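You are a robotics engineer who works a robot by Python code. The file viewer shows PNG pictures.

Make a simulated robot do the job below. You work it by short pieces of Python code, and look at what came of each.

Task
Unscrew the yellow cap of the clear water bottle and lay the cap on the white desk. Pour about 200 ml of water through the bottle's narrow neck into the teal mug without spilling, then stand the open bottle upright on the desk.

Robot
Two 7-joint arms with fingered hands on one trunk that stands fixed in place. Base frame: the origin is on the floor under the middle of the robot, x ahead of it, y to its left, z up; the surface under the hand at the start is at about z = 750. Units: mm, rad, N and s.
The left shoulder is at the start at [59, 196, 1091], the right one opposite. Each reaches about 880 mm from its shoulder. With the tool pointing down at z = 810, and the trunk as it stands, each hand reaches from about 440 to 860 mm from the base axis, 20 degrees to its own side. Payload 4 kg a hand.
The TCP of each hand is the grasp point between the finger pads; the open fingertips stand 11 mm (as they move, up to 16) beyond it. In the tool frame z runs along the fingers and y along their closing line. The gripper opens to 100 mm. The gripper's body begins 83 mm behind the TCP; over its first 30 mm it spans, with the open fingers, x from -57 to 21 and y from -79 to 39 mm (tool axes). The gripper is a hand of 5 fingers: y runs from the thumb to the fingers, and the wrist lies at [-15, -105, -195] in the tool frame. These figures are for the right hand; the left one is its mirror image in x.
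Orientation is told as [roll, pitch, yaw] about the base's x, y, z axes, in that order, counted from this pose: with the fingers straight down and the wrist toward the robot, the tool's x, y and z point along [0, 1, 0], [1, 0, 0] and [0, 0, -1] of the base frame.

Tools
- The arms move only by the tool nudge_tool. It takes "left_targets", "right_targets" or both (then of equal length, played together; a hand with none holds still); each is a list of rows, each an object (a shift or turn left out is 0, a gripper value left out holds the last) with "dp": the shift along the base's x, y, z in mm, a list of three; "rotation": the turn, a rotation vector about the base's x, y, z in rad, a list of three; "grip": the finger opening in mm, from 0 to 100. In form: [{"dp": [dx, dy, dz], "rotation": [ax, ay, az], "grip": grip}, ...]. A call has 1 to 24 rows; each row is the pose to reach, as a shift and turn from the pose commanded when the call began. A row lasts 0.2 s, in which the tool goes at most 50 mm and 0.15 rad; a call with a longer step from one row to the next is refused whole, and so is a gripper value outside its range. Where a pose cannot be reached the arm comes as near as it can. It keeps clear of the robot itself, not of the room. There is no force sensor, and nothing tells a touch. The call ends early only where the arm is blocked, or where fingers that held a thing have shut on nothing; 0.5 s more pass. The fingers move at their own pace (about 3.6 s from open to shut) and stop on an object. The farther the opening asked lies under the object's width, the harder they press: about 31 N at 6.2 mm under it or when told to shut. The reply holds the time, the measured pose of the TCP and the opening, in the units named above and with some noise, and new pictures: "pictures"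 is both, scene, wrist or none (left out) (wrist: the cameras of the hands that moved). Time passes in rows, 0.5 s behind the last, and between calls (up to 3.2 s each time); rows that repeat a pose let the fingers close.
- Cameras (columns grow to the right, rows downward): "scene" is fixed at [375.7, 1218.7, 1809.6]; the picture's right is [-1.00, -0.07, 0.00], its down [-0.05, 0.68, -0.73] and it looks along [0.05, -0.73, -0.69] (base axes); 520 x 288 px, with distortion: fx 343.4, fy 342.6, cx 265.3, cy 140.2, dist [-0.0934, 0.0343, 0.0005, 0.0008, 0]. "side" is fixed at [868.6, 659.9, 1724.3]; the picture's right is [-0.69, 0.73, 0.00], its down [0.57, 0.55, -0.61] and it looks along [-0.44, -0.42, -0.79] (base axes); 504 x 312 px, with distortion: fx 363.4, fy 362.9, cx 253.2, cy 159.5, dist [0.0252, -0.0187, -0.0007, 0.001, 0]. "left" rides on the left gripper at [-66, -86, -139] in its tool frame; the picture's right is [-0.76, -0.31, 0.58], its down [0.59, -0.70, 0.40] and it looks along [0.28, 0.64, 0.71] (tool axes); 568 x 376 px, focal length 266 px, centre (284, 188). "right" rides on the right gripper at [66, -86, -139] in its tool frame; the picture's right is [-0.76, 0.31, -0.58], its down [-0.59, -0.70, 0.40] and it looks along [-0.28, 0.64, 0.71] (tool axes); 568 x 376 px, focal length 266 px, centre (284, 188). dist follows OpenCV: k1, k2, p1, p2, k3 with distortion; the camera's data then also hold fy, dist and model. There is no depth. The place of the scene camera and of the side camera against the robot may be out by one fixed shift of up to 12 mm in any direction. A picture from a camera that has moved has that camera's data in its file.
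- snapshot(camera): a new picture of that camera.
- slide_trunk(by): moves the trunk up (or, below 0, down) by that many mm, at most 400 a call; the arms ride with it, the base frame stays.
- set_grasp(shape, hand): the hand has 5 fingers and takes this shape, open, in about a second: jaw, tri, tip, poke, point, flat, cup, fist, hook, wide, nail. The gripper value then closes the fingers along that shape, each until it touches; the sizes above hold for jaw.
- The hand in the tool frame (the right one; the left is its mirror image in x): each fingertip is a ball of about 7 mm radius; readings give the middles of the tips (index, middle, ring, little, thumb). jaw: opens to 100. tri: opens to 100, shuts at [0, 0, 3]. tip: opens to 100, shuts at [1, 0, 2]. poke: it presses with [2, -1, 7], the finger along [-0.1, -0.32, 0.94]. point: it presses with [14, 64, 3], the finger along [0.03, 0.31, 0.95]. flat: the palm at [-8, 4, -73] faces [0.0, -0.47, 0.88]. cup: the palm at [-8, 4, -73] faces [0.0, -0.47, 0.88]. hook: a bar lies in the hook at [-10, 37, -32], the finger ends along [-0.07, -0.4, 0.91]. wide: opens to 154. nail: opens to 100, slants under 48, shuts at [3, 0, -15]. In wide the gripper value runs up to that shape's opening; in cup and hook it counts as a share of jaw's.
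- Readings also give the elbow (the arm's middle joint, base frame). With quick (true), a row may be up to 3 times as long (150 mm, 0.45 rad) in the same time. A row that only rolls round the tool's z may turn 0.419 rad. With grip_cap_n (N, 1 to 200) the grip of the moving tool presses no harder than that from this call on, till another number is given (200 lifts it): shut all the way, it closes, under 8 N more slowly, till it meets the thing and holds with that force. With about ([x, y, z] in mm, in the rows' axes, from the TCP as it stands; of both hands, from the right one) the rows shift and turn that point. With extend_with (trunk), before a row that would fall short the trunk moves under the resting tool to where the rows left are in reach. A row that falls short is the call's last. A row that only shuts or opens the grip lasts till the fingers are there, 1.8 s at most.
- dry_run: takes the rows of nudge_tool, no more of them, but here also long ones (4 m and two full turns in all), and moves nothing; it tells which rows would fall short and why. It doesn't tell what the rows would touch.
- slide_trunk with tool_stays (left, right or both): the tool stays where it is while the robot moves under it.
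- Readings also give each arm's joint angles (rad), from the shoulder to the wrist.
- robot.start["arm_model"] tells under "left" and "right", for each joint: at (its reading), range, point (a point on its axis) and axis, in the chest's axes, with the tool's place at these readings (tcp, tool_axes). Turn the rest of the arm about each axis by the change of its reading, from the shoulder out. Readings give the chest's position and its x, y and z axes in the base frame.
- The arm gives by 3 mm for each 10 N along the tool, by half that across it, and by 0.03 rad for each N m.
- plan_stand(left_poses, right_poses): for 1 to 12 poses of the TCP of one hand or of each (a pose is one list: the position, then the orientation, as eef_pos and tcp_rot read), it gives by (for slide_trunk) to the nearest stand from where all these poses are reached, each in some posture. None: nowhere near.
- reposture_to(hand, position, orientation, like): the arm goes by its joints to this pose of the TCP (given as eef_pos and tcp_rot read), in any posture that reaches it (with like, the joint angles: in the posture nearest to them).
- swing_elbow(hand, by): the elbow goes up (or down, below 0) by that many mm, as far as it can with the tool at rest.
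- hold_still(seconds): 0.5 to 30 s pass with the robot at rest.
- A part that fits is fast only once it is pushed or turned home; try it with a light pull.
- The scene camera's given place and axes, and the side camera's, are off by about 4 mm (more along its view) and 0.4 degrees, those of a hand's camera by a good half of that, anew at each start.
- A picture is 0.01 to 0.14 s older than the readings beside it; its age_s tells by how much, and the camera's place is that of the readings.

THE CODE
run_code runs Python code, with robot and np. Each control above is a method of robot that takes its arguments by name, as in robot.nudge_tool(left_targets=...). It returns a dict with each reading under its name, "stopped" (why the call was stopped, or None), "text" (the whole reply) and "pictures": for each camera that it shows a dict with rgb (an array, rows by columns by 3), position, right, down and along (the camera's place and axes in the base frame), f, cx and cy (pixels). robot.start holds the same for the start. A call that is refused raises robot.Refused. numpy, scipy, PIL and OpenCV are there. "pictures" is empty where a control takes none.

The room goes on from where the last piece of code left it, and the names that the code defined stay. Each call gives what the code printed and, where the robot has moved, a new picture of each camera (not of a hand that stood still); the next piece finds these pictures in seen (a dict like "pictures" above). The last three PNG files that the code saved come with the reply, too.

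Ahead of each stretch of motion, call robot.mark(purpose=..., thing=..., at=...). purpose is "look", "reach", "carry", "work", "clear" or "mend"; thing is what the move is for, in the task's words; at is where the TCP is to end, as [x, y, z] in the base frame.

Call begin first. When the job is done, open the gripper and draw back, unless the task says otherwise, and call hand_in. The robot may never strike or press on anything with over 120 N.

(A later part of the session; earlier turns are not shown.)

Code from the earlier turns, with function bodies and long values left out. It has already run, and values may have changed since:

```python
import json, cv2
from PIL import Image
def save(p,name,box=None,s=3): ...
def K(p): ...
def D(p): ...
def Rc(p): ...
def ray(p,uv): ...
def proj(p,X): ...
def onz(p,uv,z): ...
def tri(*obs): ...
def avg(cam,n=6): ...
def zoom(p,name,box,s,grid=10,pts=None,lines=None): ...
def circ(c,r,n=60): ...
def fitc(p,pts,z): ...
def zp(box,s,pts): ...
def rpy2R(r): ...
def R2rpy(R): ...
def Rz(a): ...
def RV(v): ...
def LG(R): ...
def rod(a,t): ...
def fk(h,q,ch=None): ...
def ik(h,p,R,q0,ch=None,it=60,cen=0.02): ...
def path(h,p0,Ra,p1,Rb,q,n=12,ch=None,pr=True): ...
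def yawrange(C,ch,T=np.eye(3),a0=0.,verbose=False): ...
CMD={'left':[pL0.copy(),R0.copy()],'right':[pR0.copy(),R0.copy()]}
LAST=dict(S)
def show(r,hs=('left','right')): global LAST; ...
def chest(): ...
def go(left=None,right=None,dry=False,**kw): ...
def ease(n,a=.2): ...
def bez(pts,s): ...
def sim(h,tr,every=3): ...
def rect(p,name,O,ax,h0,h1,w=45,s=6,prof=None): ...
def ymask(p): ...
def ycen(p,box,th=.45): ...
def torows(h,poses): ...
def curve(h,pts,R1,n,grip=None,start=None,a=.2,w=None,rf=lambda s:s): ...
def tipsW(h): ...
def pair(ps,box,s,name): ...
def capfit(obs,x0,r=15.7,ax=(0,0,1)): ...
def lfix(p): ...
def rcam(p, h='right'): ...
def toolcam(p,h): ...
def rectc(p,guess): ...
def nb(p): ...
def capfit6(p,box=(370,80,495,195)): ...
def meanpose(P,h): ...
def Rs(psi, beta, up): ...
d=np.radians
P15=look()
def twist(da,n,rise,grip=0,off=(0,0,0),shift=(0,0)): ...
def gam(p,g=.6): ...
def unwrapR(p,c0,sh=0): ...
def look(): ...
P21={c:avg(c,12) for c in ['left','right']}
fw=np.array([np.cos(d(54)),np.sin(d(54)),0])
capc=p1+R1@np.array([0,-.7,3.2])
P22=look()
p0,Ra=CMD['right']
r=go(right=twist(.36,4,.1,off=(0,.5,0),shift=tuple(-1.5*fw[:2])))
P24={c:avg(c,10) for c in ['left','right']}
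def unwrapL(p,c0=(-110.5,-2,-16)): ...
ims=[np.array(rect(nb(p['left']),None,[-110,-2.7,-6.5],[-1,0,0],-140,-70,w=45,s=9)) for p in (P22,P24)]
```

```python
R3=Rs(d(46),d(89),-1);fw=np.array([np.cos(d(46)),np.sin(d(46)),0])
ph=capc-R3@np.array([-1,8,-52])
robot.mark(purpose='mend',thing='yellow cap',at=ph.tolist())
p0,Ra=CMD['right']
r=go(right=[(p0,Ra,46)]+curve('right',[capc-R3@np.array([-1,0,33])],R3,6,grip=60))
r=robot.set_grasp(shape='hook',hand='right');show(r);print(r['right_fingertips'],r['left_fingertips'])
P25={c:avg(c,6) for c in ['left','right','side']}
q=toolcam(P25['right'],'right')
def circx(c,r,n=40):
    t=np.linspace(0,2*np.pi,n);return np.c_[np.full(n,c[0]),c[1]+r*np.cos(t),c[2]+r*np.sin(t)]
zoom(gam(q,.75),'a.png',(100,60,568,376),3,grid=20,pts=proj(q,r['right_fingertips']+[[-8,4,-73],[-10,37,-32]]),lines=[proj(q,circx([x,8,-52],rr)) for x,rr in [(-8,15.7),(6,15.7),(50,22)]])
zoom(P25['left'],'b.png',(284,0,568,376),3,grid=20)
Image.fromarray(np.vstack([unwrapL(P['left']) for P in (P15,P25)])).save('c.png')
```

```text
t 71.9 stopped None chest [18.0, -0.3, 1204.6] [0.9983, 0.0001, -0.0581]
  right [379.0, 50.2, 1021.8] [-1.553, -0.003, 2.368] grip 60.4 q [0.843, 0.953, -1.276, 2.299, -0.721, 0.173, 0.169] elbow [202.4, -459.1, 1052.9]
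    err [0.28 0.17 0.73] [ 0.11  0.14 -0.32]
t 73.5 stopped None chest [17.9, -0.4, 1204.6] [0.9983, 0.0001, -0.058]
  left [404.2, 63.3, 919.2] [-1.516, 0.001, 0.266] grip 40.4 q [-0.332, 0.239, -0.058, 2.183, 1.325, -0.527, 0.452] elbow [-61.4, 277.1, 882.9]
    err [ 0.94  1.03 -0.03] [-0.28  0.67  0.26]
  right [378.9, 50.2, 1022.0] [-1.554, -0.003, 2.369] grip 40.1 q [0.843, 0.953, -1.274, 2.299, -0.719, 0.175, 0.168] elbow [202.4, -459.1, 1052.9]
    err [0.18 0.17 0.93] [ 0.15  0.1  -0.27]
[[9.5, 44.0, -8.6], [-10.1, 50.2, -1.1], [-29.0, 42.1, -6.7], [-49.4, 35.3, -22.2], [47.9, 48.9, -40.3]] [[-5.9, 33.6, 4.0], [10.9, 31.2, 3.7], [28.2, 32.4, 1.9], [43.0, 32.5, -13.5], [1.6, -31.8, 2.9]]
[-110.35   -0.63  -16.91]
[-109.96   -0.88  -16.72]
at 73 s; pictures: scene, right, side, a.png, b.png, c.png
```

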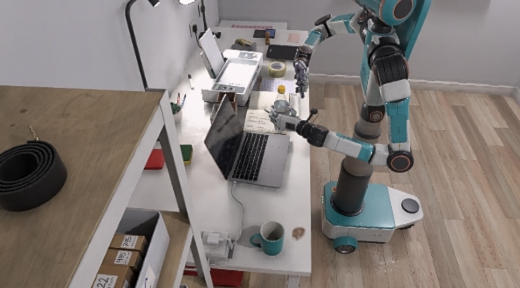

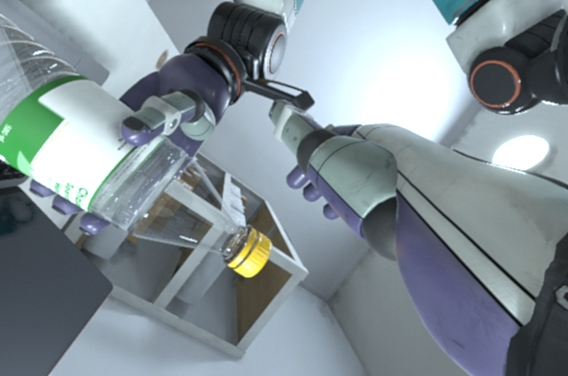

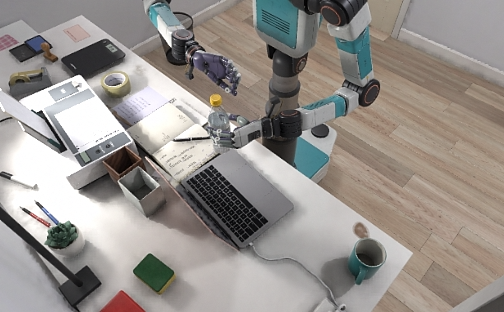

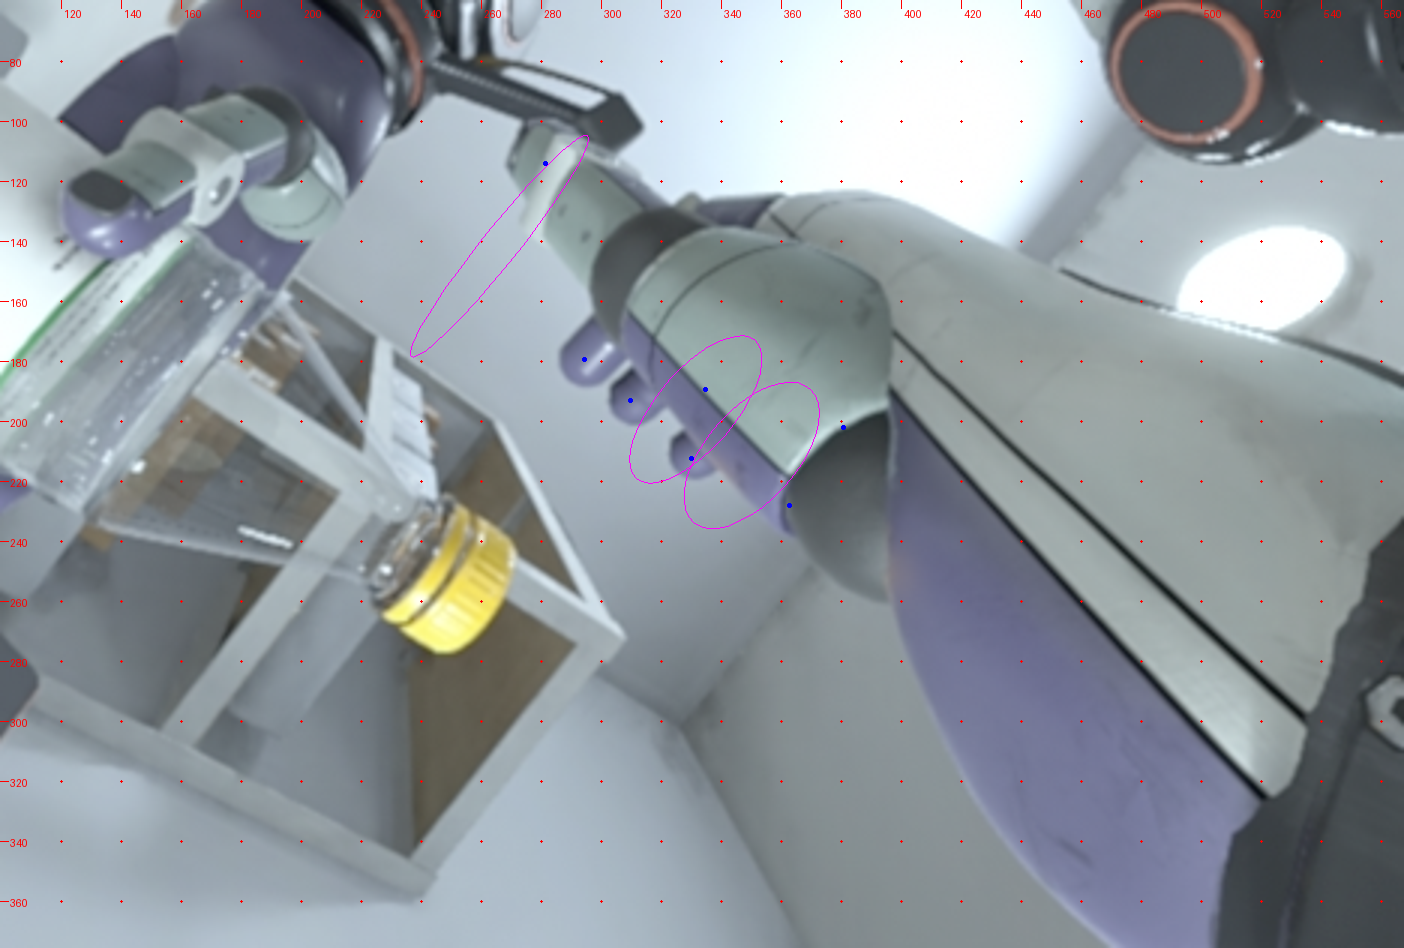

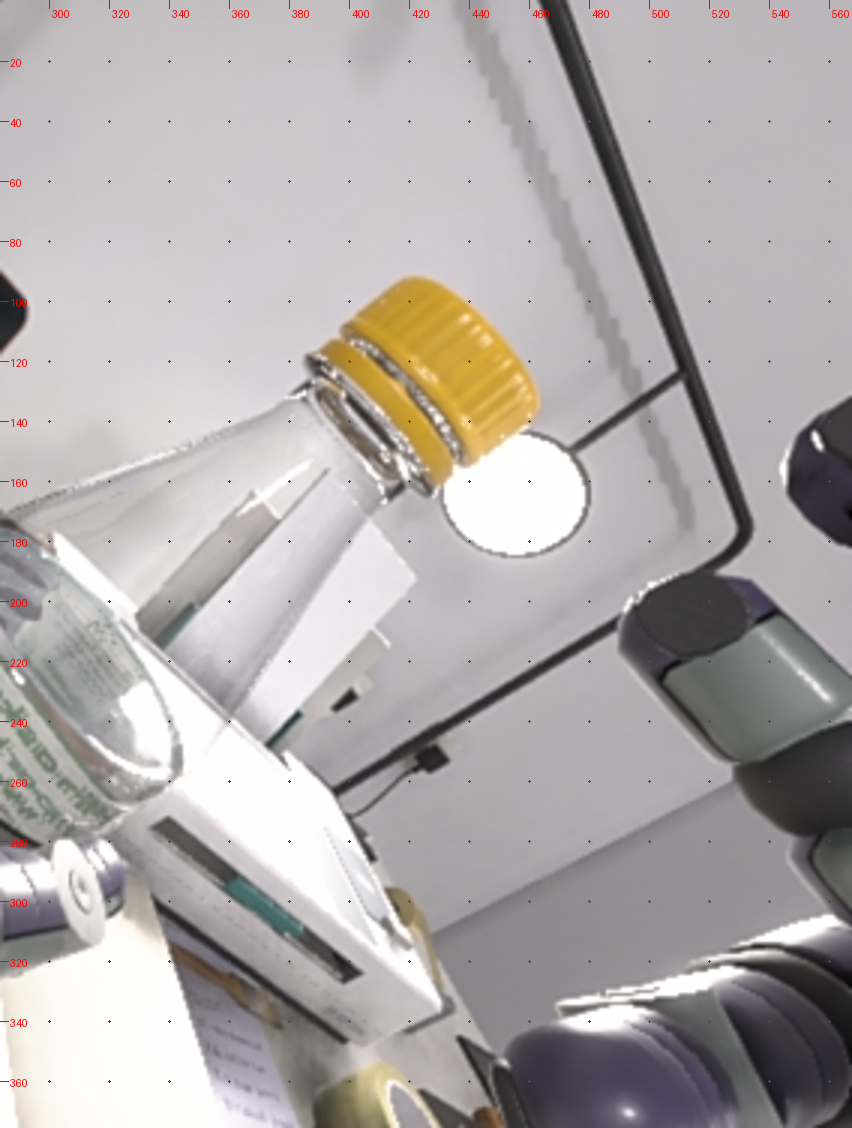

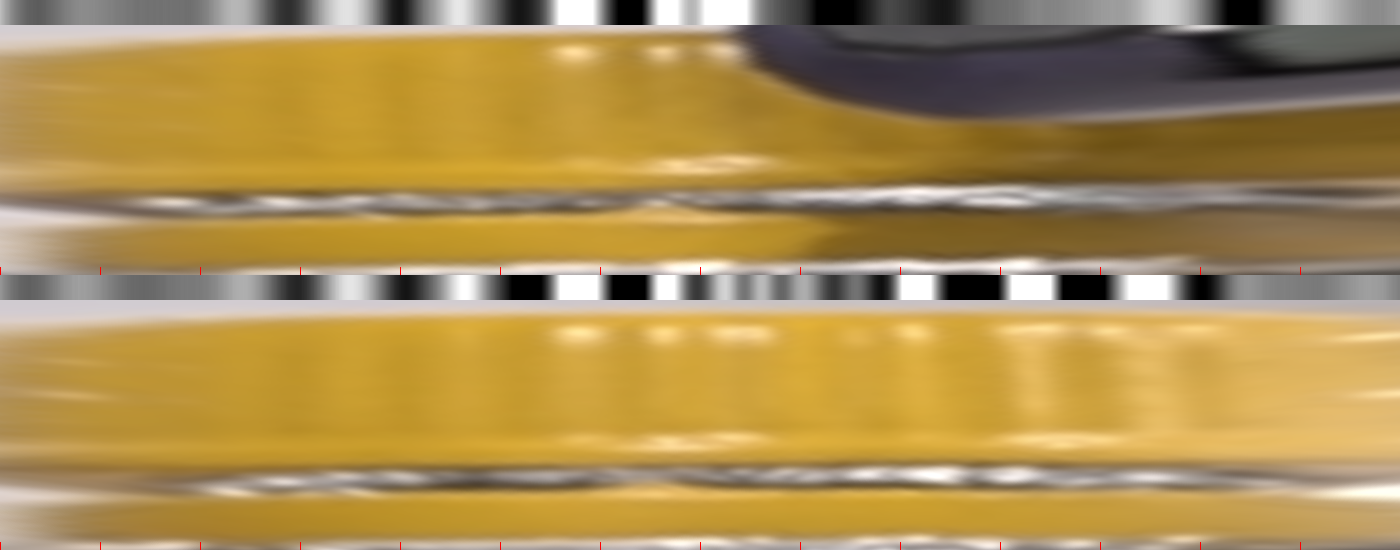

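```python
def seg(a,b,r,n=6): return [(np.array(a)+(np.array(b)-np.array(a))*s,r) for s in np.linspace(0,1,n)]
HP=[]
for t in [[9.5,44,-8.6],[-10,50,-1],[-29,42,-7],[-49,35,-22]]:
    pip=[t[0],t[1]+17,t[2]-42];HP+=seg(t,pip,8)+seg(pip,[t[0],-40,-112],13)
HP+=seg([48,49,-40],[10,-30,-92],12)+seg([66,-86,-139],[20,-85,-165],20)+seg([-15,-105,-195],[-15,-65,-142],50)
HPp=np.array([p for p,r in HP],float);HPr=np.array([r for p,r in HP])
def brad(h): return np.interp(h,[0,131,187,194,195,216],[32,32,12.7,12.7,16,16])
def clear(P,top=np.array([402.5,73,1030.])):
    X=P[0]+HPp@P[1].T;hs=np.arange(0,216,3.);rr=np.linalg.norm(X[:,:2]-top[:2],axis=1)
    return (np.hypot(np.maximum(0,rr[:,None]-brad(hs)),X[:,2:3]-(top[2]-215.5+hs)).min(1)-HPr).min()
R4=Rs(d(108),d(90),1)
pre=capc-R4@np.array([-31,-14,-24]);print(pre)
p0,Ra=CMD['right'];w=LG(R4@Ra.T);n=np.linalg.norm(w);print(w,n)
for ww in (w,w/n*(n-2*np.pi)):
    tr=curve('right',[p0+[10,-30,30],pre+[30,-60,30],pre],R4,26,w=ww,a=.12)
    print(ww,[round(clear(P)) for P in tr]);sim('right',tr,3)
    go(right=tr[1::2],dry=True)
```

```text
[ 407.55  100.93 1052.5 ]
[ 0.7   3.05 -0.02] 3.132603627238363
[ 0.7   3.05 -0.02] [37, 36, 35, 35, 35, 36, 39, 43, 48, 54, 60, 65, 69, 71, 70, 67, 64, 60, 56, 51, 45, 39, 33, 28, 26, 25]
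0 [ 379.   49. 1022.] [ 0.84  0.95 -1.27  2.29 -0.71  0.18  0.18] 0.0 [ 202. -459. 1052.] [ 320. -164. 1040.]
3 [ 383.   42. 1030.] [ 0.86  0.97 -1.24  2.29 -0.54  0.21  0.36] 0.0 [ 201. -463. 1059.] [ 329. -172. 1051.]
6 [ 391.   37. 1042.] [ 0.91  0.98 -1.23  2.25 -0.32  0.23  0.61] 0.0 [ 206. -465. 1069.] [ 345. -179. 1063.]
9 [ 402.   38. 1054.] [ 0.97  0.97 -1.26  2.21 -0.12  0.22  0.87] 0.0 [ 217. -463. 1078.] [ 363. -180. 1071.]
12 [ 412.   46. 1062.] [ 1.03  0.93 -1.3   2.16  0.07  0.19  1.11] 0.0 [ 231. -455. 1083.] [ 378. -173. 1074.]
15 [ 417.   60. 1065.] [ 1.06  0.89 -1.33  2.12  0.26  0.14  1.33] 0.0 [ 244. -444. 1080.] [ 386. -159. 1069.]
18 [ 416.   76. 1062.] [ 1.04  0.84 -1.34  2.11  0.45  0.08  1.51] 0.0 [ 250. -432. 1070.] [ 385. -144. 1059.]
21 [ 412.   90. 1057.] [ 0.98  0.79 -1.32  2.11  0.64  0.    1.67] 0.0 [ 251. -421. 1052.] [ 377. -129. 1047.]
24 [ 408.  100. 1053.] [ 0.9   0.76 -1.26  2.11  0.79 -0.07  1.77] 0.0 [ 245. -411. 1032.] [ 368. -118. 1038.]
25 [ 408.  101. 1052.] [ 0.9   0.75 -1.26  2.11  0.81 -0.08  1.77] 0.0 [ 245. -410. 1030.] [ 368. -117. 1037.]
every row is in reach
[-0.71 -3.07  0.02] [37, 36, 33, 29, 24, 17, 12, 6, 0, -4, -7, -8, -8, -7, -8, -8, -8, -8, -7, -3, 4, 11, 17, 22, 24, 25]
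0 [ 379.   49. 1022.] [ 0.84  0.95 -1.28  2.29 -0.73  0.18  0.15] 0.0 [ 201. -459. 1052.] [ 319. -164. 1040.]
3 [ 383.   42. 1030.] [ 0.84  0.97 -1.27  2.31 -0.88  0.19  0.  ] 0.0 [ 198. -464. 1057.] [ 319. -170. 1044.]
6 [ 391.   37. 1042.] [ 0.85  0.98 -1.24  2.3  -1.07  0.2  -0.21] 0.0 [ 197. -466. 1059.] [ 323. -174. 1049.]
9 [ 402.   38. 1054.] [ 0.85  0.97 -1.22  2.28 -1.25  0.21 -0.43] 0.0 [ 201. -463. 1058.] [ 333. -173. 1053.]
12 [ 412.   46. 1062.] [ 0.87  0.93 -1.22  2.24 -1.43  0.2  -0.65] 0.0 [ 211. -454. 1054.] [ 346. -166. 1054.]
15 [ 417.   60. 1065.] [ 0.89  0.88 -1.24  2.19 -1.65  0.17 -0.85] 0.0 [ 223. -442. 1049.] [ 356. -153. 1050.]
18 [ 416.   76. 1062.] [ 0.89  0.82 -1.24  2.16 -1.87  0.14 -1.06] 0.0 [ 232. -429. 1039.] [ 363. -139. 1045.]
21 [ 412.   90. 1057.] [ 0.88  0.78 -1.23  2.13 -2.05  0.12 -1.31] 0.0 [ 237. -417. 1030.] [ 367. -126. 1040.]
24 [ 408.  100. 1053.] [ 0.87  0.75 -1.22  2.11 -2.15  0.1  -1.53] 0.0 [ 241. -409. 1024.] [ 368. -118. 1038.]
25 [ 408.  101. 1052.] [ 0.86  0.74 -1.22  2.11 -2.14  0.1  -1.57] 0.0 [ 240. -408. 1023.] [ 368. -117. 1038.]
every row is in reach
at 73 s; pictures: scene, side
```

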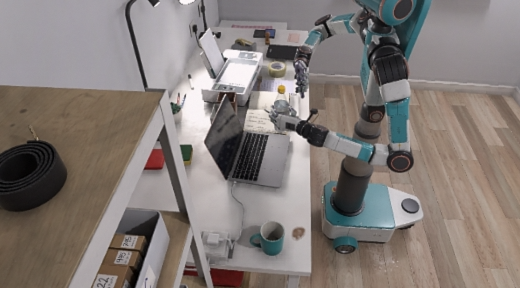

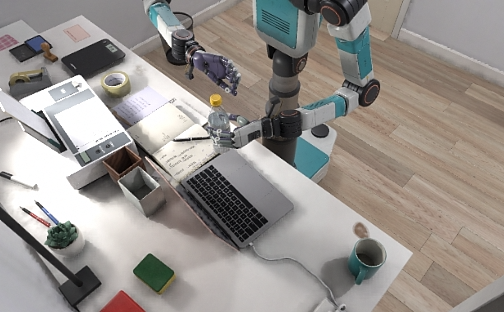

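```python
R4=Rs(d(113),d(90),1)
pre=capc-R4@np.array([-31,-14,-24])
p0,Ra=CMD['right'];w=LG(R4@Ra.T);n=np.linalg.norm(w)
if w[1]<0:w=w/n*(n-2*np.pi)
TR=curve('right',[p0+[10,-25,25],pre+[25,-50,25],pre],R4,26,w=w,a=.12)
print(w,min(clear(P) for P in TR))
robot.mark(purpose='mend',thing='yellow cap',at=(capc-R4@np.array([-31,3,-55])).tolist())
r=go(right=[(P[0],P[1],42) for P in TR[:13]]);print(r['right_fingertips'])
P26={c:avg(c,6) for c in ['left','right','side']}
q=toolcam(P26['right'],'right')
zoom(gam(q,.75),'a.png',(200,80,450,320),4,grid=20,pts=proj(q,r['right_fingertips']))
zoom(gam(P26['left'],.75),'b.png',(340,0,568,250),4,grid=20)
```

```text
[ 0.57  3.08 -0.02] 25.164863598111353
t 76.6 stopped None chest [17.9, -0.5, 1204.6] [0.9983, 0.0001, -0.0579]
  right [409.0, 51.3, 1058.8] [0.01, -0.976, 1.386] grip 16.8 q [1.162, 0.929, -1.417, 2.145, 0.073, 0.213, 1.152] elbow [244.5, -455.2, 1105.5]
    err [ 0.91 -0.46  0.56] [-0.15  0.07 -0.03]
[[7.1, 7.6, -20.9], [-10.2, 8.9, -16.7], [-26.8, 5.2, -22.1], [-43.7, 2.8, -33.2], [47.9, 47.8, -39.3]]
at 77 s; pictures: scene, right, side, a.png, b.png
```

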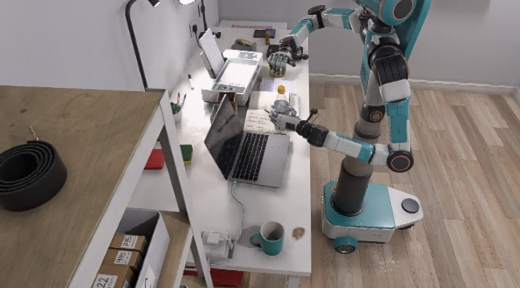

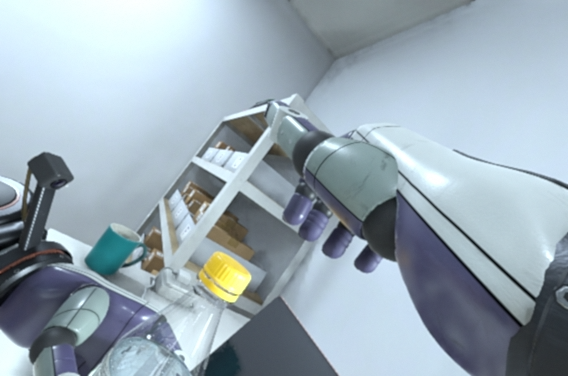

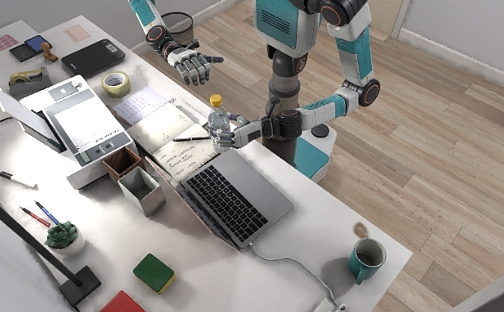

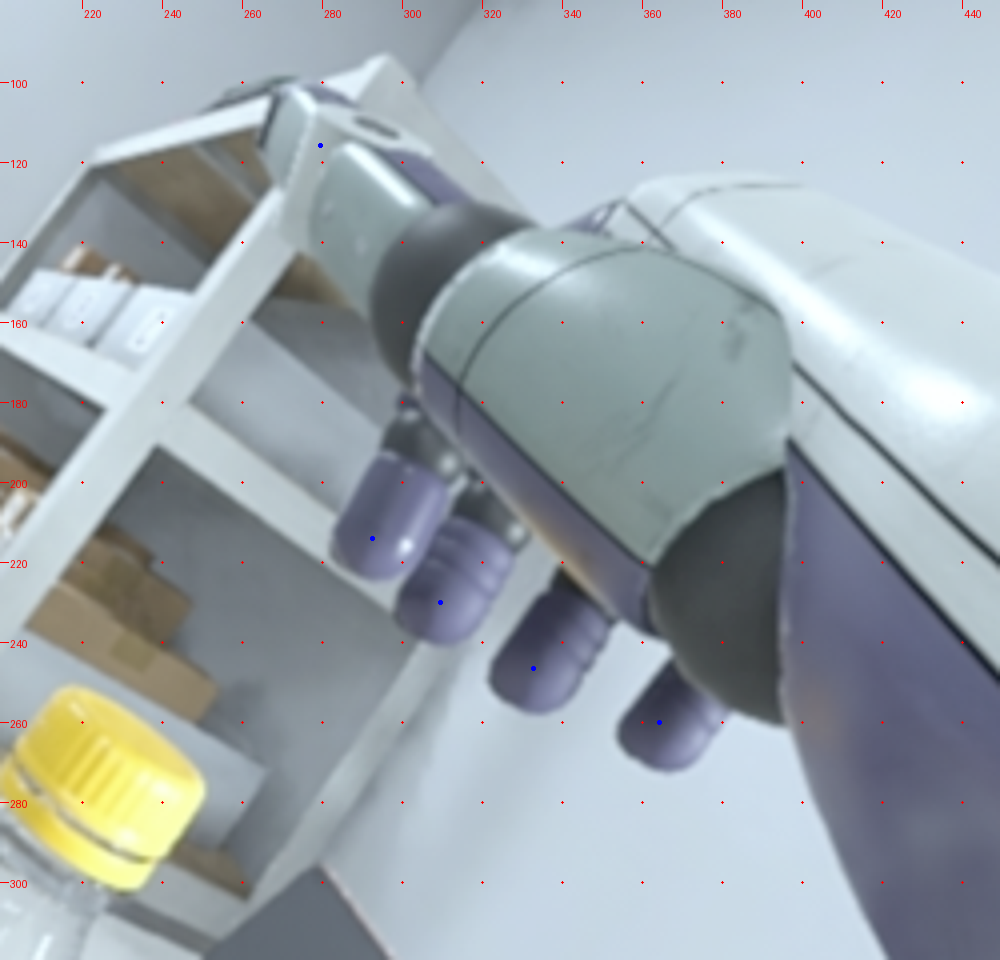

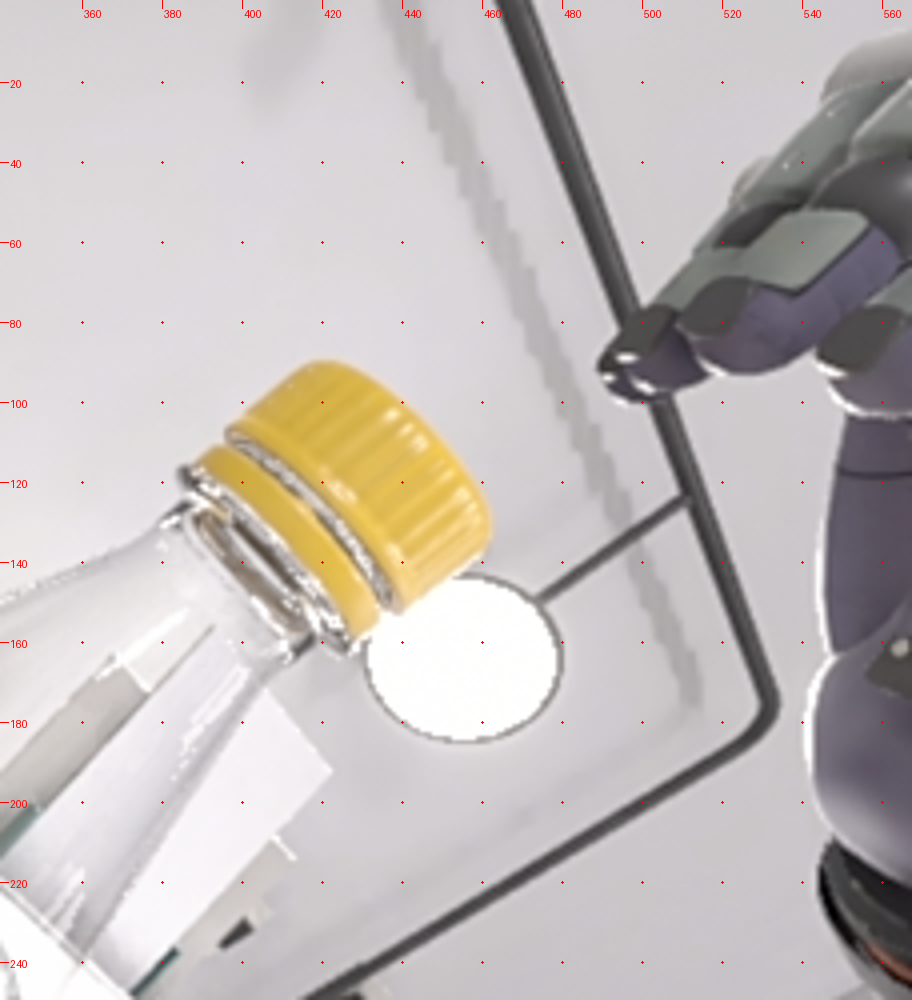

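```python
p0,Ra=CMD['right'];tgt=capc-R4@np.array([-27.5,5,-47])
w=LG(R4@Ra.T)
tr=curve('right',[pre+[12,-25,10],pre,tgt],R4,18,grip=100,w=w,a=.12,rf=lambda s:min(1,s/.74))
print([round(clear(P)) for P in tr],max(np.linalg.norm(LG(a[1]@b[1].T)) for a,b in zip(tr,tr[1:])))
t=go(right=tr,dry=True)
if t.startswith('every') and min(clear(P) for P in tr[:-3])>8:
    r=go(right=tr);show(r,['left']);print(r['right_fingertips'],r['left_fingertips'])
def look():
    P={c:avg(c,8) for c in ['left','right']};q=toolcam(P['right'],'right')
    zoom(gam(q,.75),'a.png',(250,130,470,350),4,grid=20,pts=proj(q,LAST['right_fingertips']),lines=[proj(q,circx([x,8,-53],rr)) for x,rr in [(-20,15.7),(-34,15.7),(-104,31)]])
    rect(gam(meanpose(P,'left'),.75),'c.png',[400.5,71.5,1030],[0,0,1],-50,40,w=60,s=10)
    return P
P27=look()
```

```text
[65, 64, 62, 59, 56, 53, 49, 45, 39, 34, 28, 22, 18, 15, 10, 5, 2, 1] 0.13349789998381487
every row is in reach
t 80.6 stopped None chest [18.0, -0.4, 1204.6] [0.9983, 0.0001, -0.058]
  right [378.3, 114.2, 1050.0] [1.575, 0.003, 0.407] grip 40.0 q [0.995, 0.749, -1.396, 2.128, 0.77, -0.012, 1.848] elbow [261.1, -407.1, 1046.3]
    err [-0.38 -0.89  1.  ] [0.15 0.25 0.32]
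t 80.6 stopped None chest [18.0, -0.4, 1204.6] [0.9983, 0.0001, -0.058]
  left [404.2, 63.3, 919.2] [-1.516, 0.001, 0.266] grip 40.1 q [-0.332, 0.239, -0.058, 2.183, 1.325, -0.527, 0.452] elbow [-61.4, 277.1, 882.9]
    err [ 0.94  1.03 -0.03] [-0.28  0.67  0.26]
[[8.2, 40.1, -9.0], [-9.7, 44.7, -2.4], [-29.2, 38.9, -7.7], [-48.0, 28.0, -22.2], [47.9, 47.8, -39.3]] [[-6.2, 32.9, 4.1], [10.8, 29.5, 4.2], [28.0, 31.4, 1.0], [43.2, 31.5, -12.4], [0.5, -33.4, 3.6]]
dist 152.0 u [-0.66 -0.76  0.  ] cam h -37.2
at 81 s; pictures: scene, right, side, a.png, c.png
```

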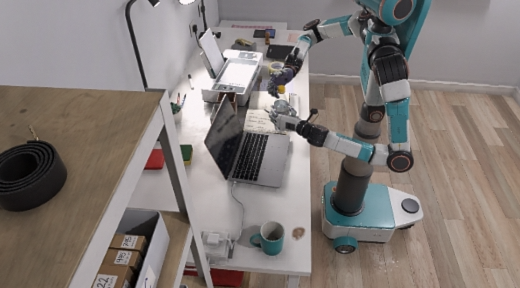

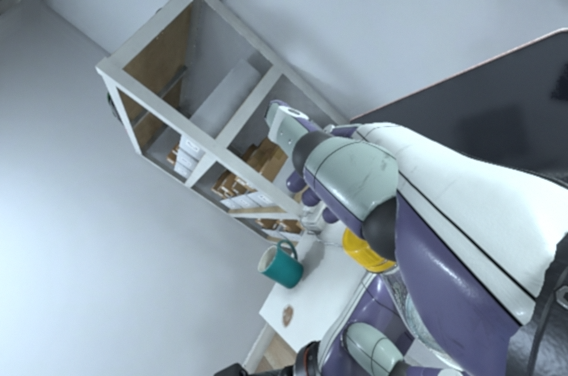

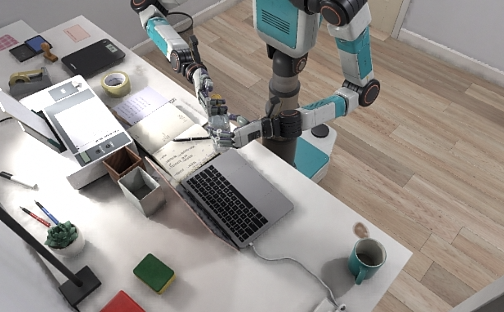

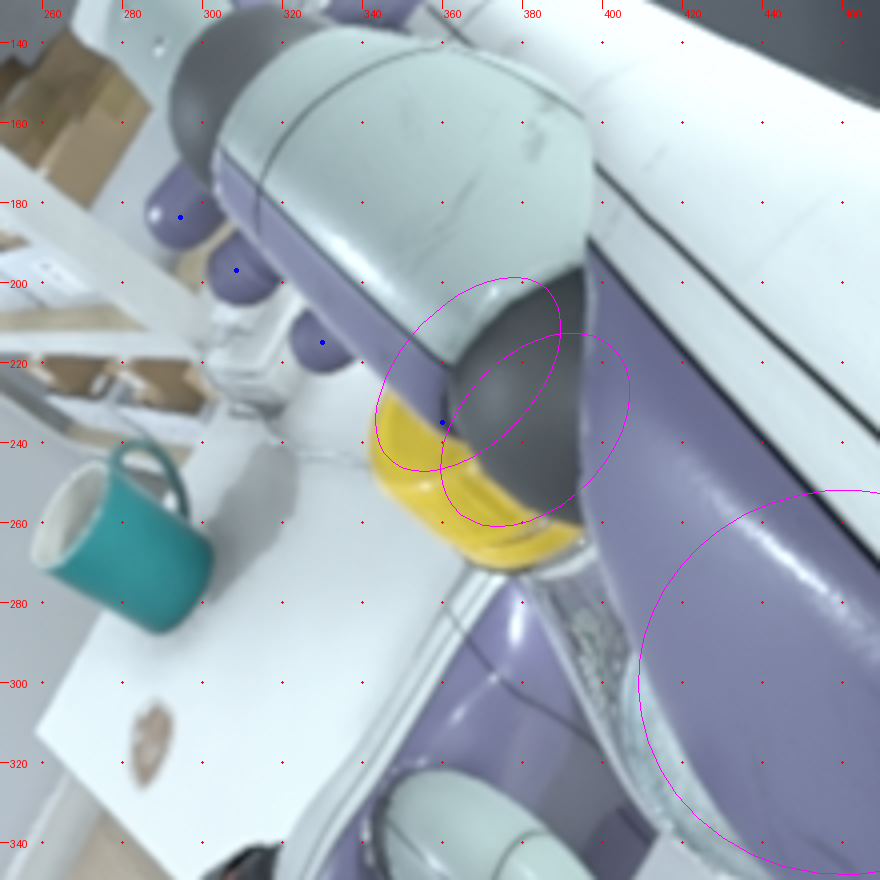

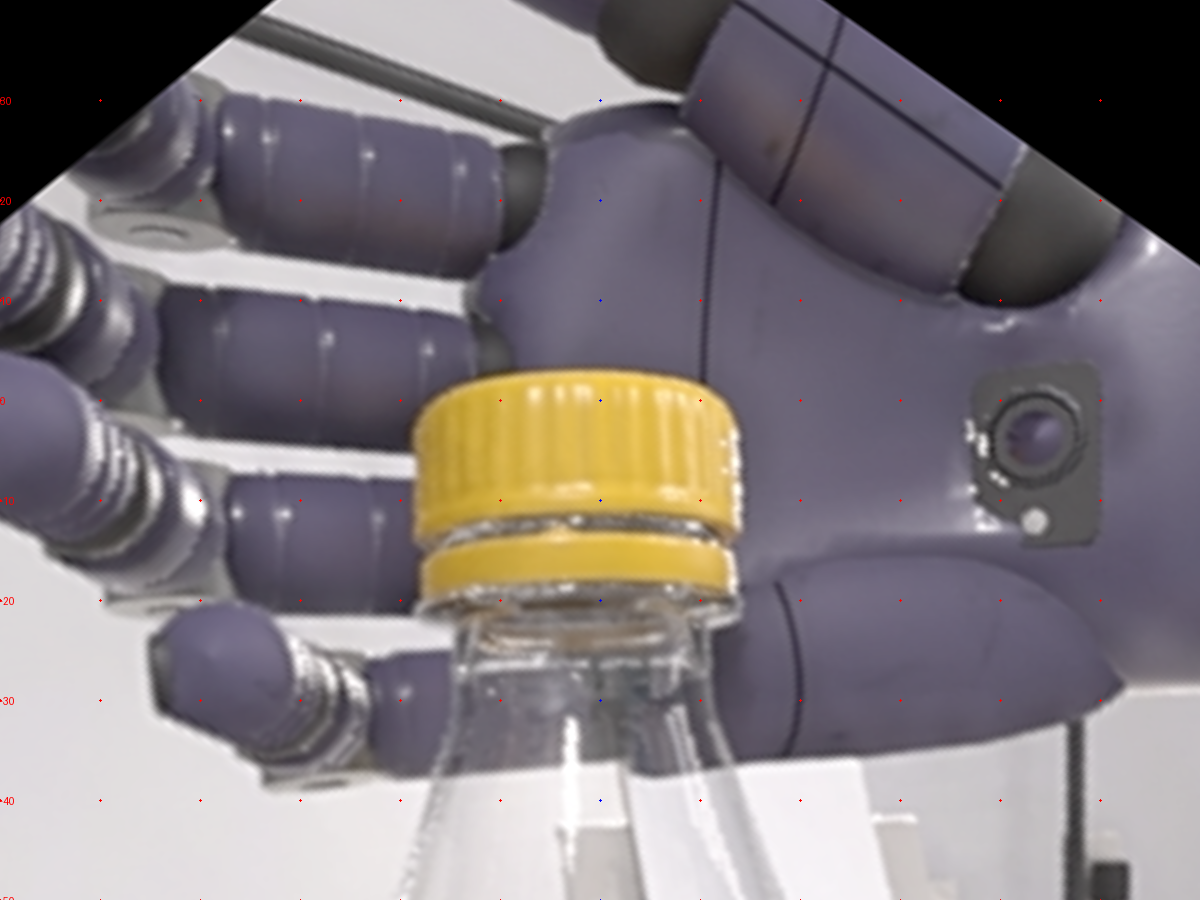

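```python
tt=np.array([0,.882,.471]);nn=np.array([0,-.471,.882])
R5=R4@RV(-d(6)*tt)
seat=np.array([-28.5,4,-73])+8*tt+15.5*nn
p5=capc-R5@seat
r=go(right=curve('right',[p5],R5,4,grip=100));show(r,['left'])
P28=look()
```

```text
t 81.7 stopped None chest [17.9, -0.4, 1204.6] [0.9983, 0.0001, -0.058]
  right [375.1, 124.5, 1045.3] [1.474, -0.042, 0.407] grip 40.0 q [0.993, 0.723, -1.375, 2.147, 0.723, -0.105, 1.806] elbow [263.0, -398.9, 1046.5]
    err [ 0.72 -0.65  0.77] [-0.39  0.28  0.18]
t 81.7 stopped None chest [17.9, -0.4, 1204.6] [0.9983, 0.0001, -0.058]
  left [404.2, 63.3, 919.2] [-1.516, 0.001, 0.266] grip 40.1 q [-0.332, 0.239, -0.058, 2.183, 1.325, -0.527, 0.452] elbow [-61.4, 277.1, 882.9]
    err [ 0.94  1.03 -0.03] [-0.28  0.67  0.26]
dist 152.0 u [-0.66 -0.76  0.  ] cam h -37.2
at 82 s; pictures: scene, right, side, a.png, c.png
```

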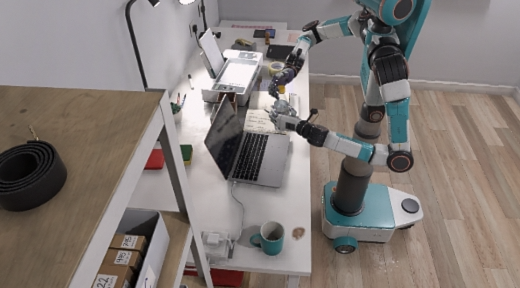

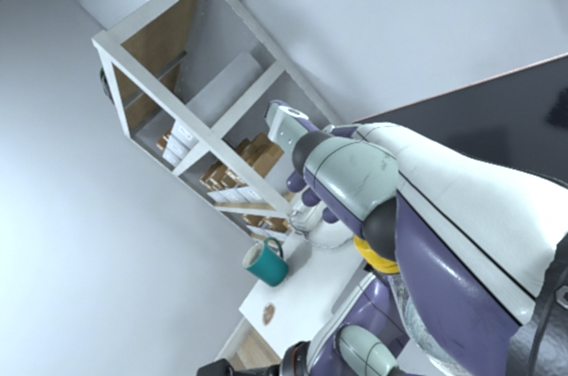

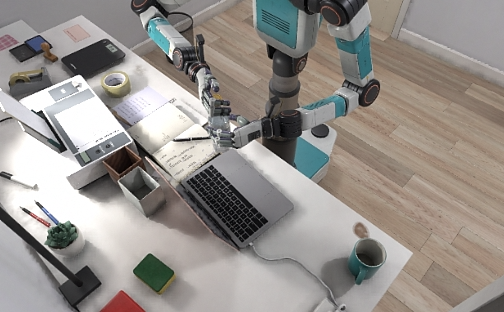

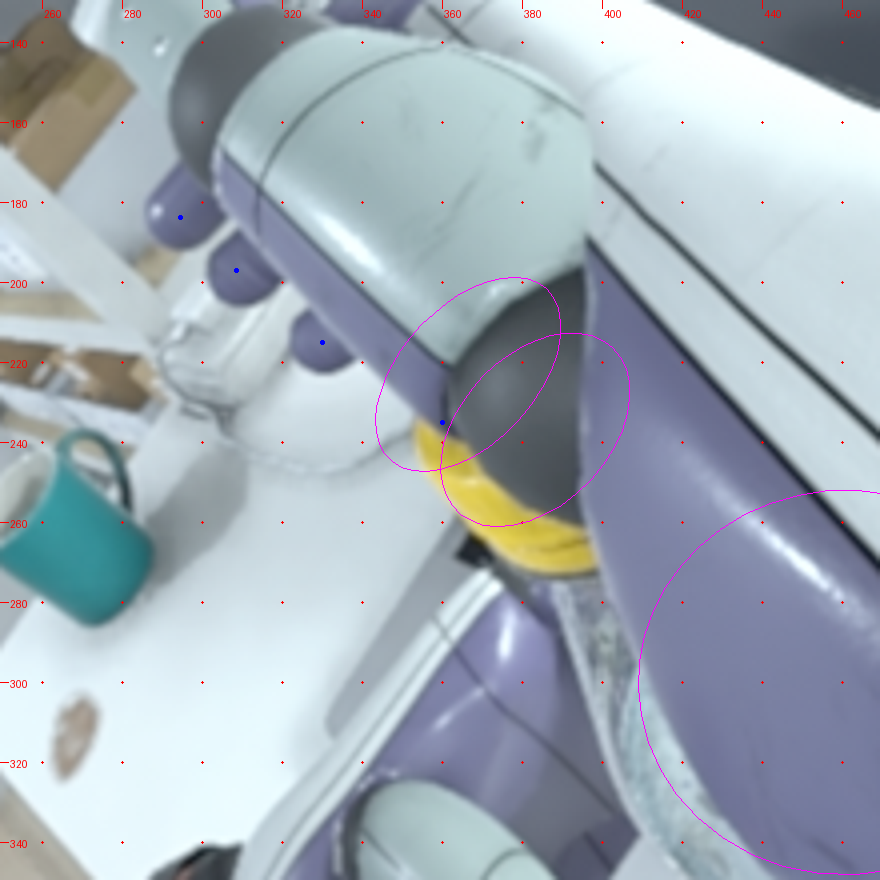

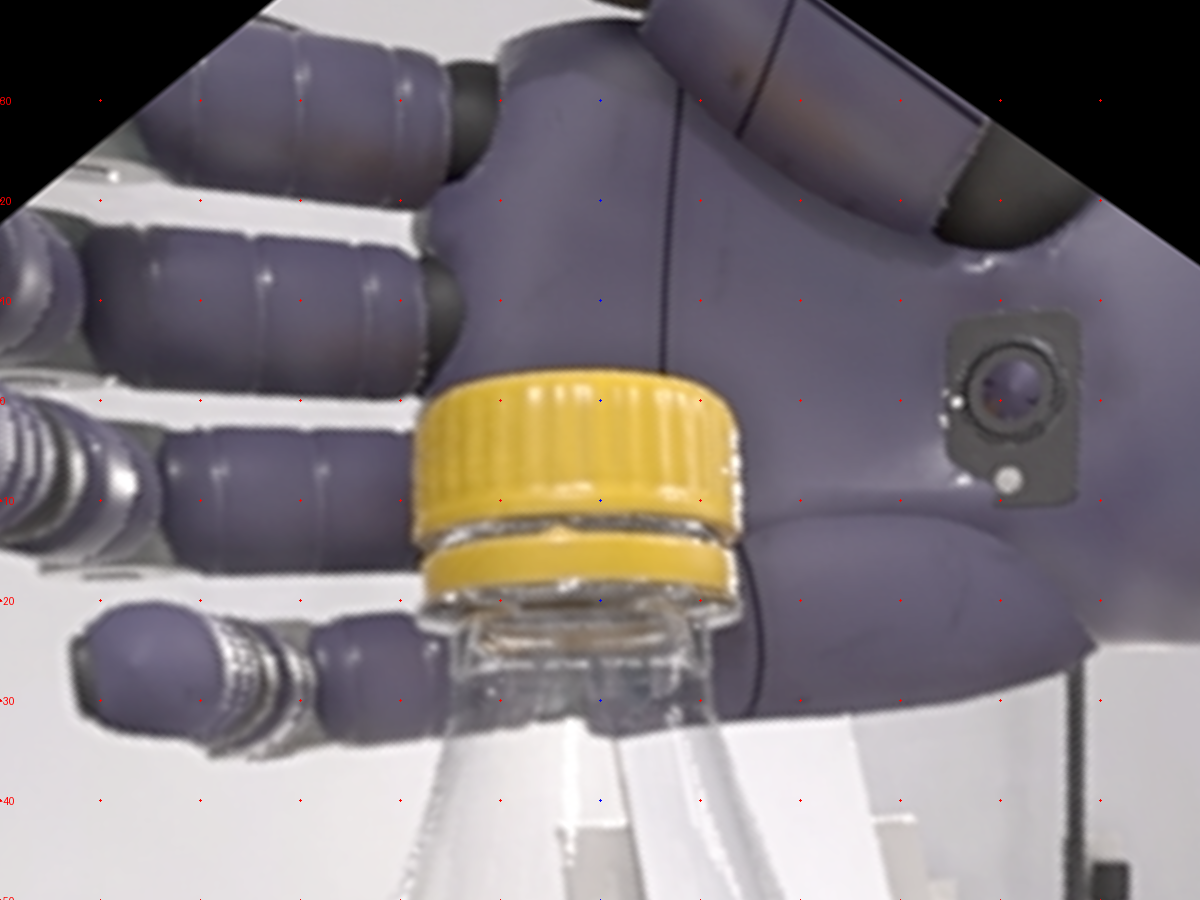

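```python
seat=np.array([-28,4,-73])+7*tt+13.5*nn
p5=capc-R5@seat
r=go(right=[(p5,R5,85),(p5,R5,0)]+[(p5,R5,0)]*10);show(r,['left']);print(r['right_fingertips'],r['left_fingertips'])
print([((np.array(f)-[0,4,-73])@np.c_[tt,nn]).round(1) for f in r['right_fingertips']])
P29=look()
```

```text
t 87.2 stopped None chest [18.0, -0.4, 1204.6] [0.9983, 0.0001, -0.058]
  right [374.2, 127.7, 1044.9] [1.48, -0.045, 0.408] grip 2.5 q [0.984, 0.714, -1.37, 2.143, 0.717, -0.106, 1.803] elbow [263.5, -399.2, 1041.9]
    err [0.7  0.55 1.07] [-0.01  0.26  0.25]
t 87.2 stopped None chest [18.0, -0.4, 1204.6] [0.9983, 0.0001, -0.058]
  left [404.2, 60.3, 919.7] [-1.514, -0.002, 0.27] grip 40.1 q [-0.333, 0.236, -0.059, 2.185, 1.316, -0.524, 0.452] elbow [-61.1, 272.1, 882.5]
    err [ 0.94 -1.97  0.47] [-0.13  0.53  0.49]
[[6.7, -16.7, -57.4], [-9.7, -18.3, -56.5], [-26.2, -9.8, -43.0], [-44.1, -5.8, -41.8], [38.5, 51.8, -41.1]] [[-6.8, 32.2, 4.3], [10.8, 29.5, 4.2], [28.0, 31.4, 1.0], [43.2, 31.5, -12.4], [1.2, -33.0, 2.5]]
[array([-10.9,  23.5]), array([-11.9,  25.1]), array([ 2., 33.]), array([ 6.1, 32.1]), array([57.2,  5.6])]
dist 150.0 u [-0.64 -0.77  0.  ] cam h -36.7
at 87 s; pictures: scene, right, side, a.png, c.png
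```

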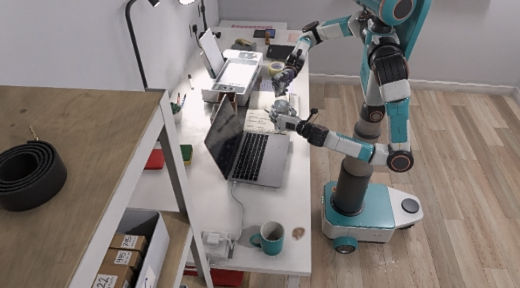

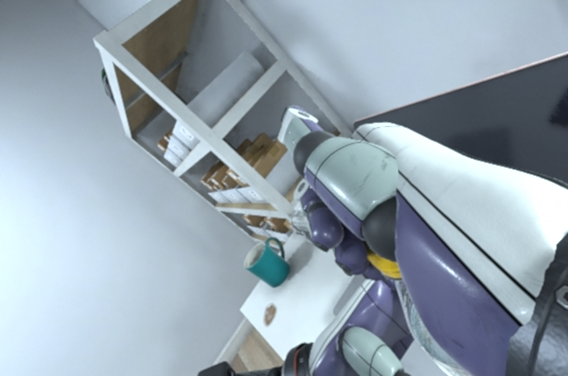

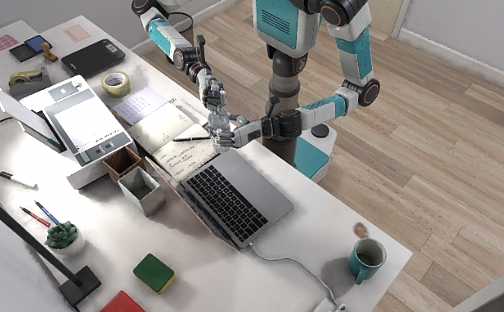

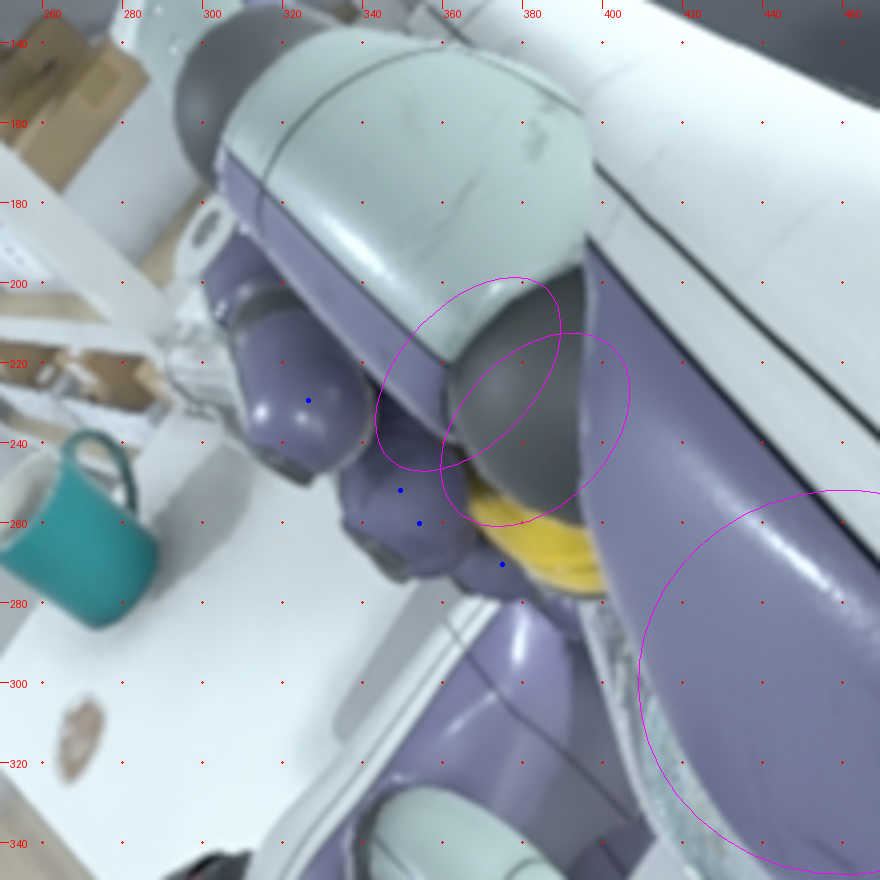

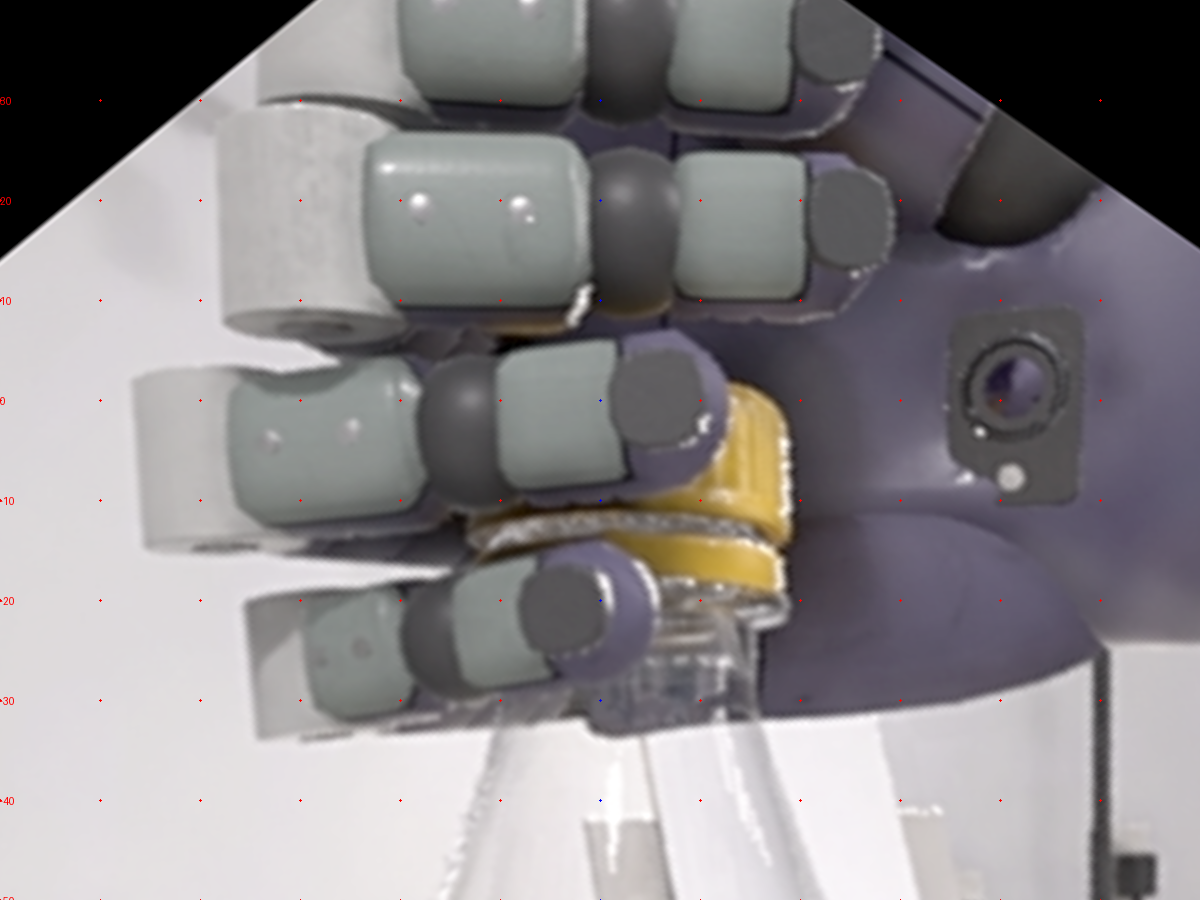

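```python
robot.mark(purpose='work',thing='yellow cap',at=CMD['right'][0].tolist())
seat=np.array([-28,4,-73])+4*tt+13*nn
r=go(right=twist(.36,5,.1,off=seat));show(r,['left']);print(r['right_fingertips'],r['left_fingertips'])
print([((np.array(f)-[0,4,-73])@np.c_[tt,nn]).round(1) for f in r['right_fingertips']])
P30=look()
ims=[np.array(rect(gam(nb(p['left']),.8),None,[-110,-2,-16],rpy2R(LAST['left_tcp_rot'])[2],-28,10,w=28,s=15)) for p in (P29,P30)]
Image.fromarray(np.hstack(ims)).save('b.png')
```

```text
t 88.7 stopped None chest [17.9, -0.5, 1204.6] [0.9983, 0.0002, -0.058]
  right [355.8, 114.4, 1043.5] [1.487, -0.047, 0.774] grip 1.9 q [1.609, 0.611, -2.046, 1.939, 0.67, 0.506, 2.1] elbow [332.6, -372.3, 1184.0]
    err [ 0.32  0.23 -0.43] [0.27 0.44 0.61]
t 88.7 stopped None chest [17.9, -0.5, 1204.6] [0.9983, 0.0002, -0.058]
  left [404.3, 61.3, 917.9] [-1.506, -0.004, 0.269] grip 39.3 q [-0.333, 0.236, -0.059, 2.187, 1.306, -0.527, 0.457] elbow [-62.3, 273.0, 881.0]
    err [ 1.04 -0.97 -1.33] [0.34 0.54 0.43]
[[6.6, -17.9, -58.2], [-9.8, -21.2, -62.4], [-25.9, -13.5, -46.3], [-43.6, -5.7, -45.2], [38.5, 51.8, -41.1]] [[-6.8, 32.2, 4.3], [9.6, 29.9, 4.9], [28.0, 31.4, 1.0], [43.2, 31.5, -12.4], [1.2, -33.0, 2.5]]
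[array([-12.3,  23.4]), array([-17.2,  21.2]), array([-2.9, 31.8]), array([ 4.5, 29.1]), array([57.2,  5.6])]
dist 150.2 u [-0.64 -0.77  0.  ] cam h -37.6
dist 151.0 u [-0.04 -0.83  0.55] cam h -36.3
dist 151.0 u [-0.04 -0.83  0.55] cam h -36.3
at 89 s; pictures: scene, right, side, a.png, c.png, b.png
```

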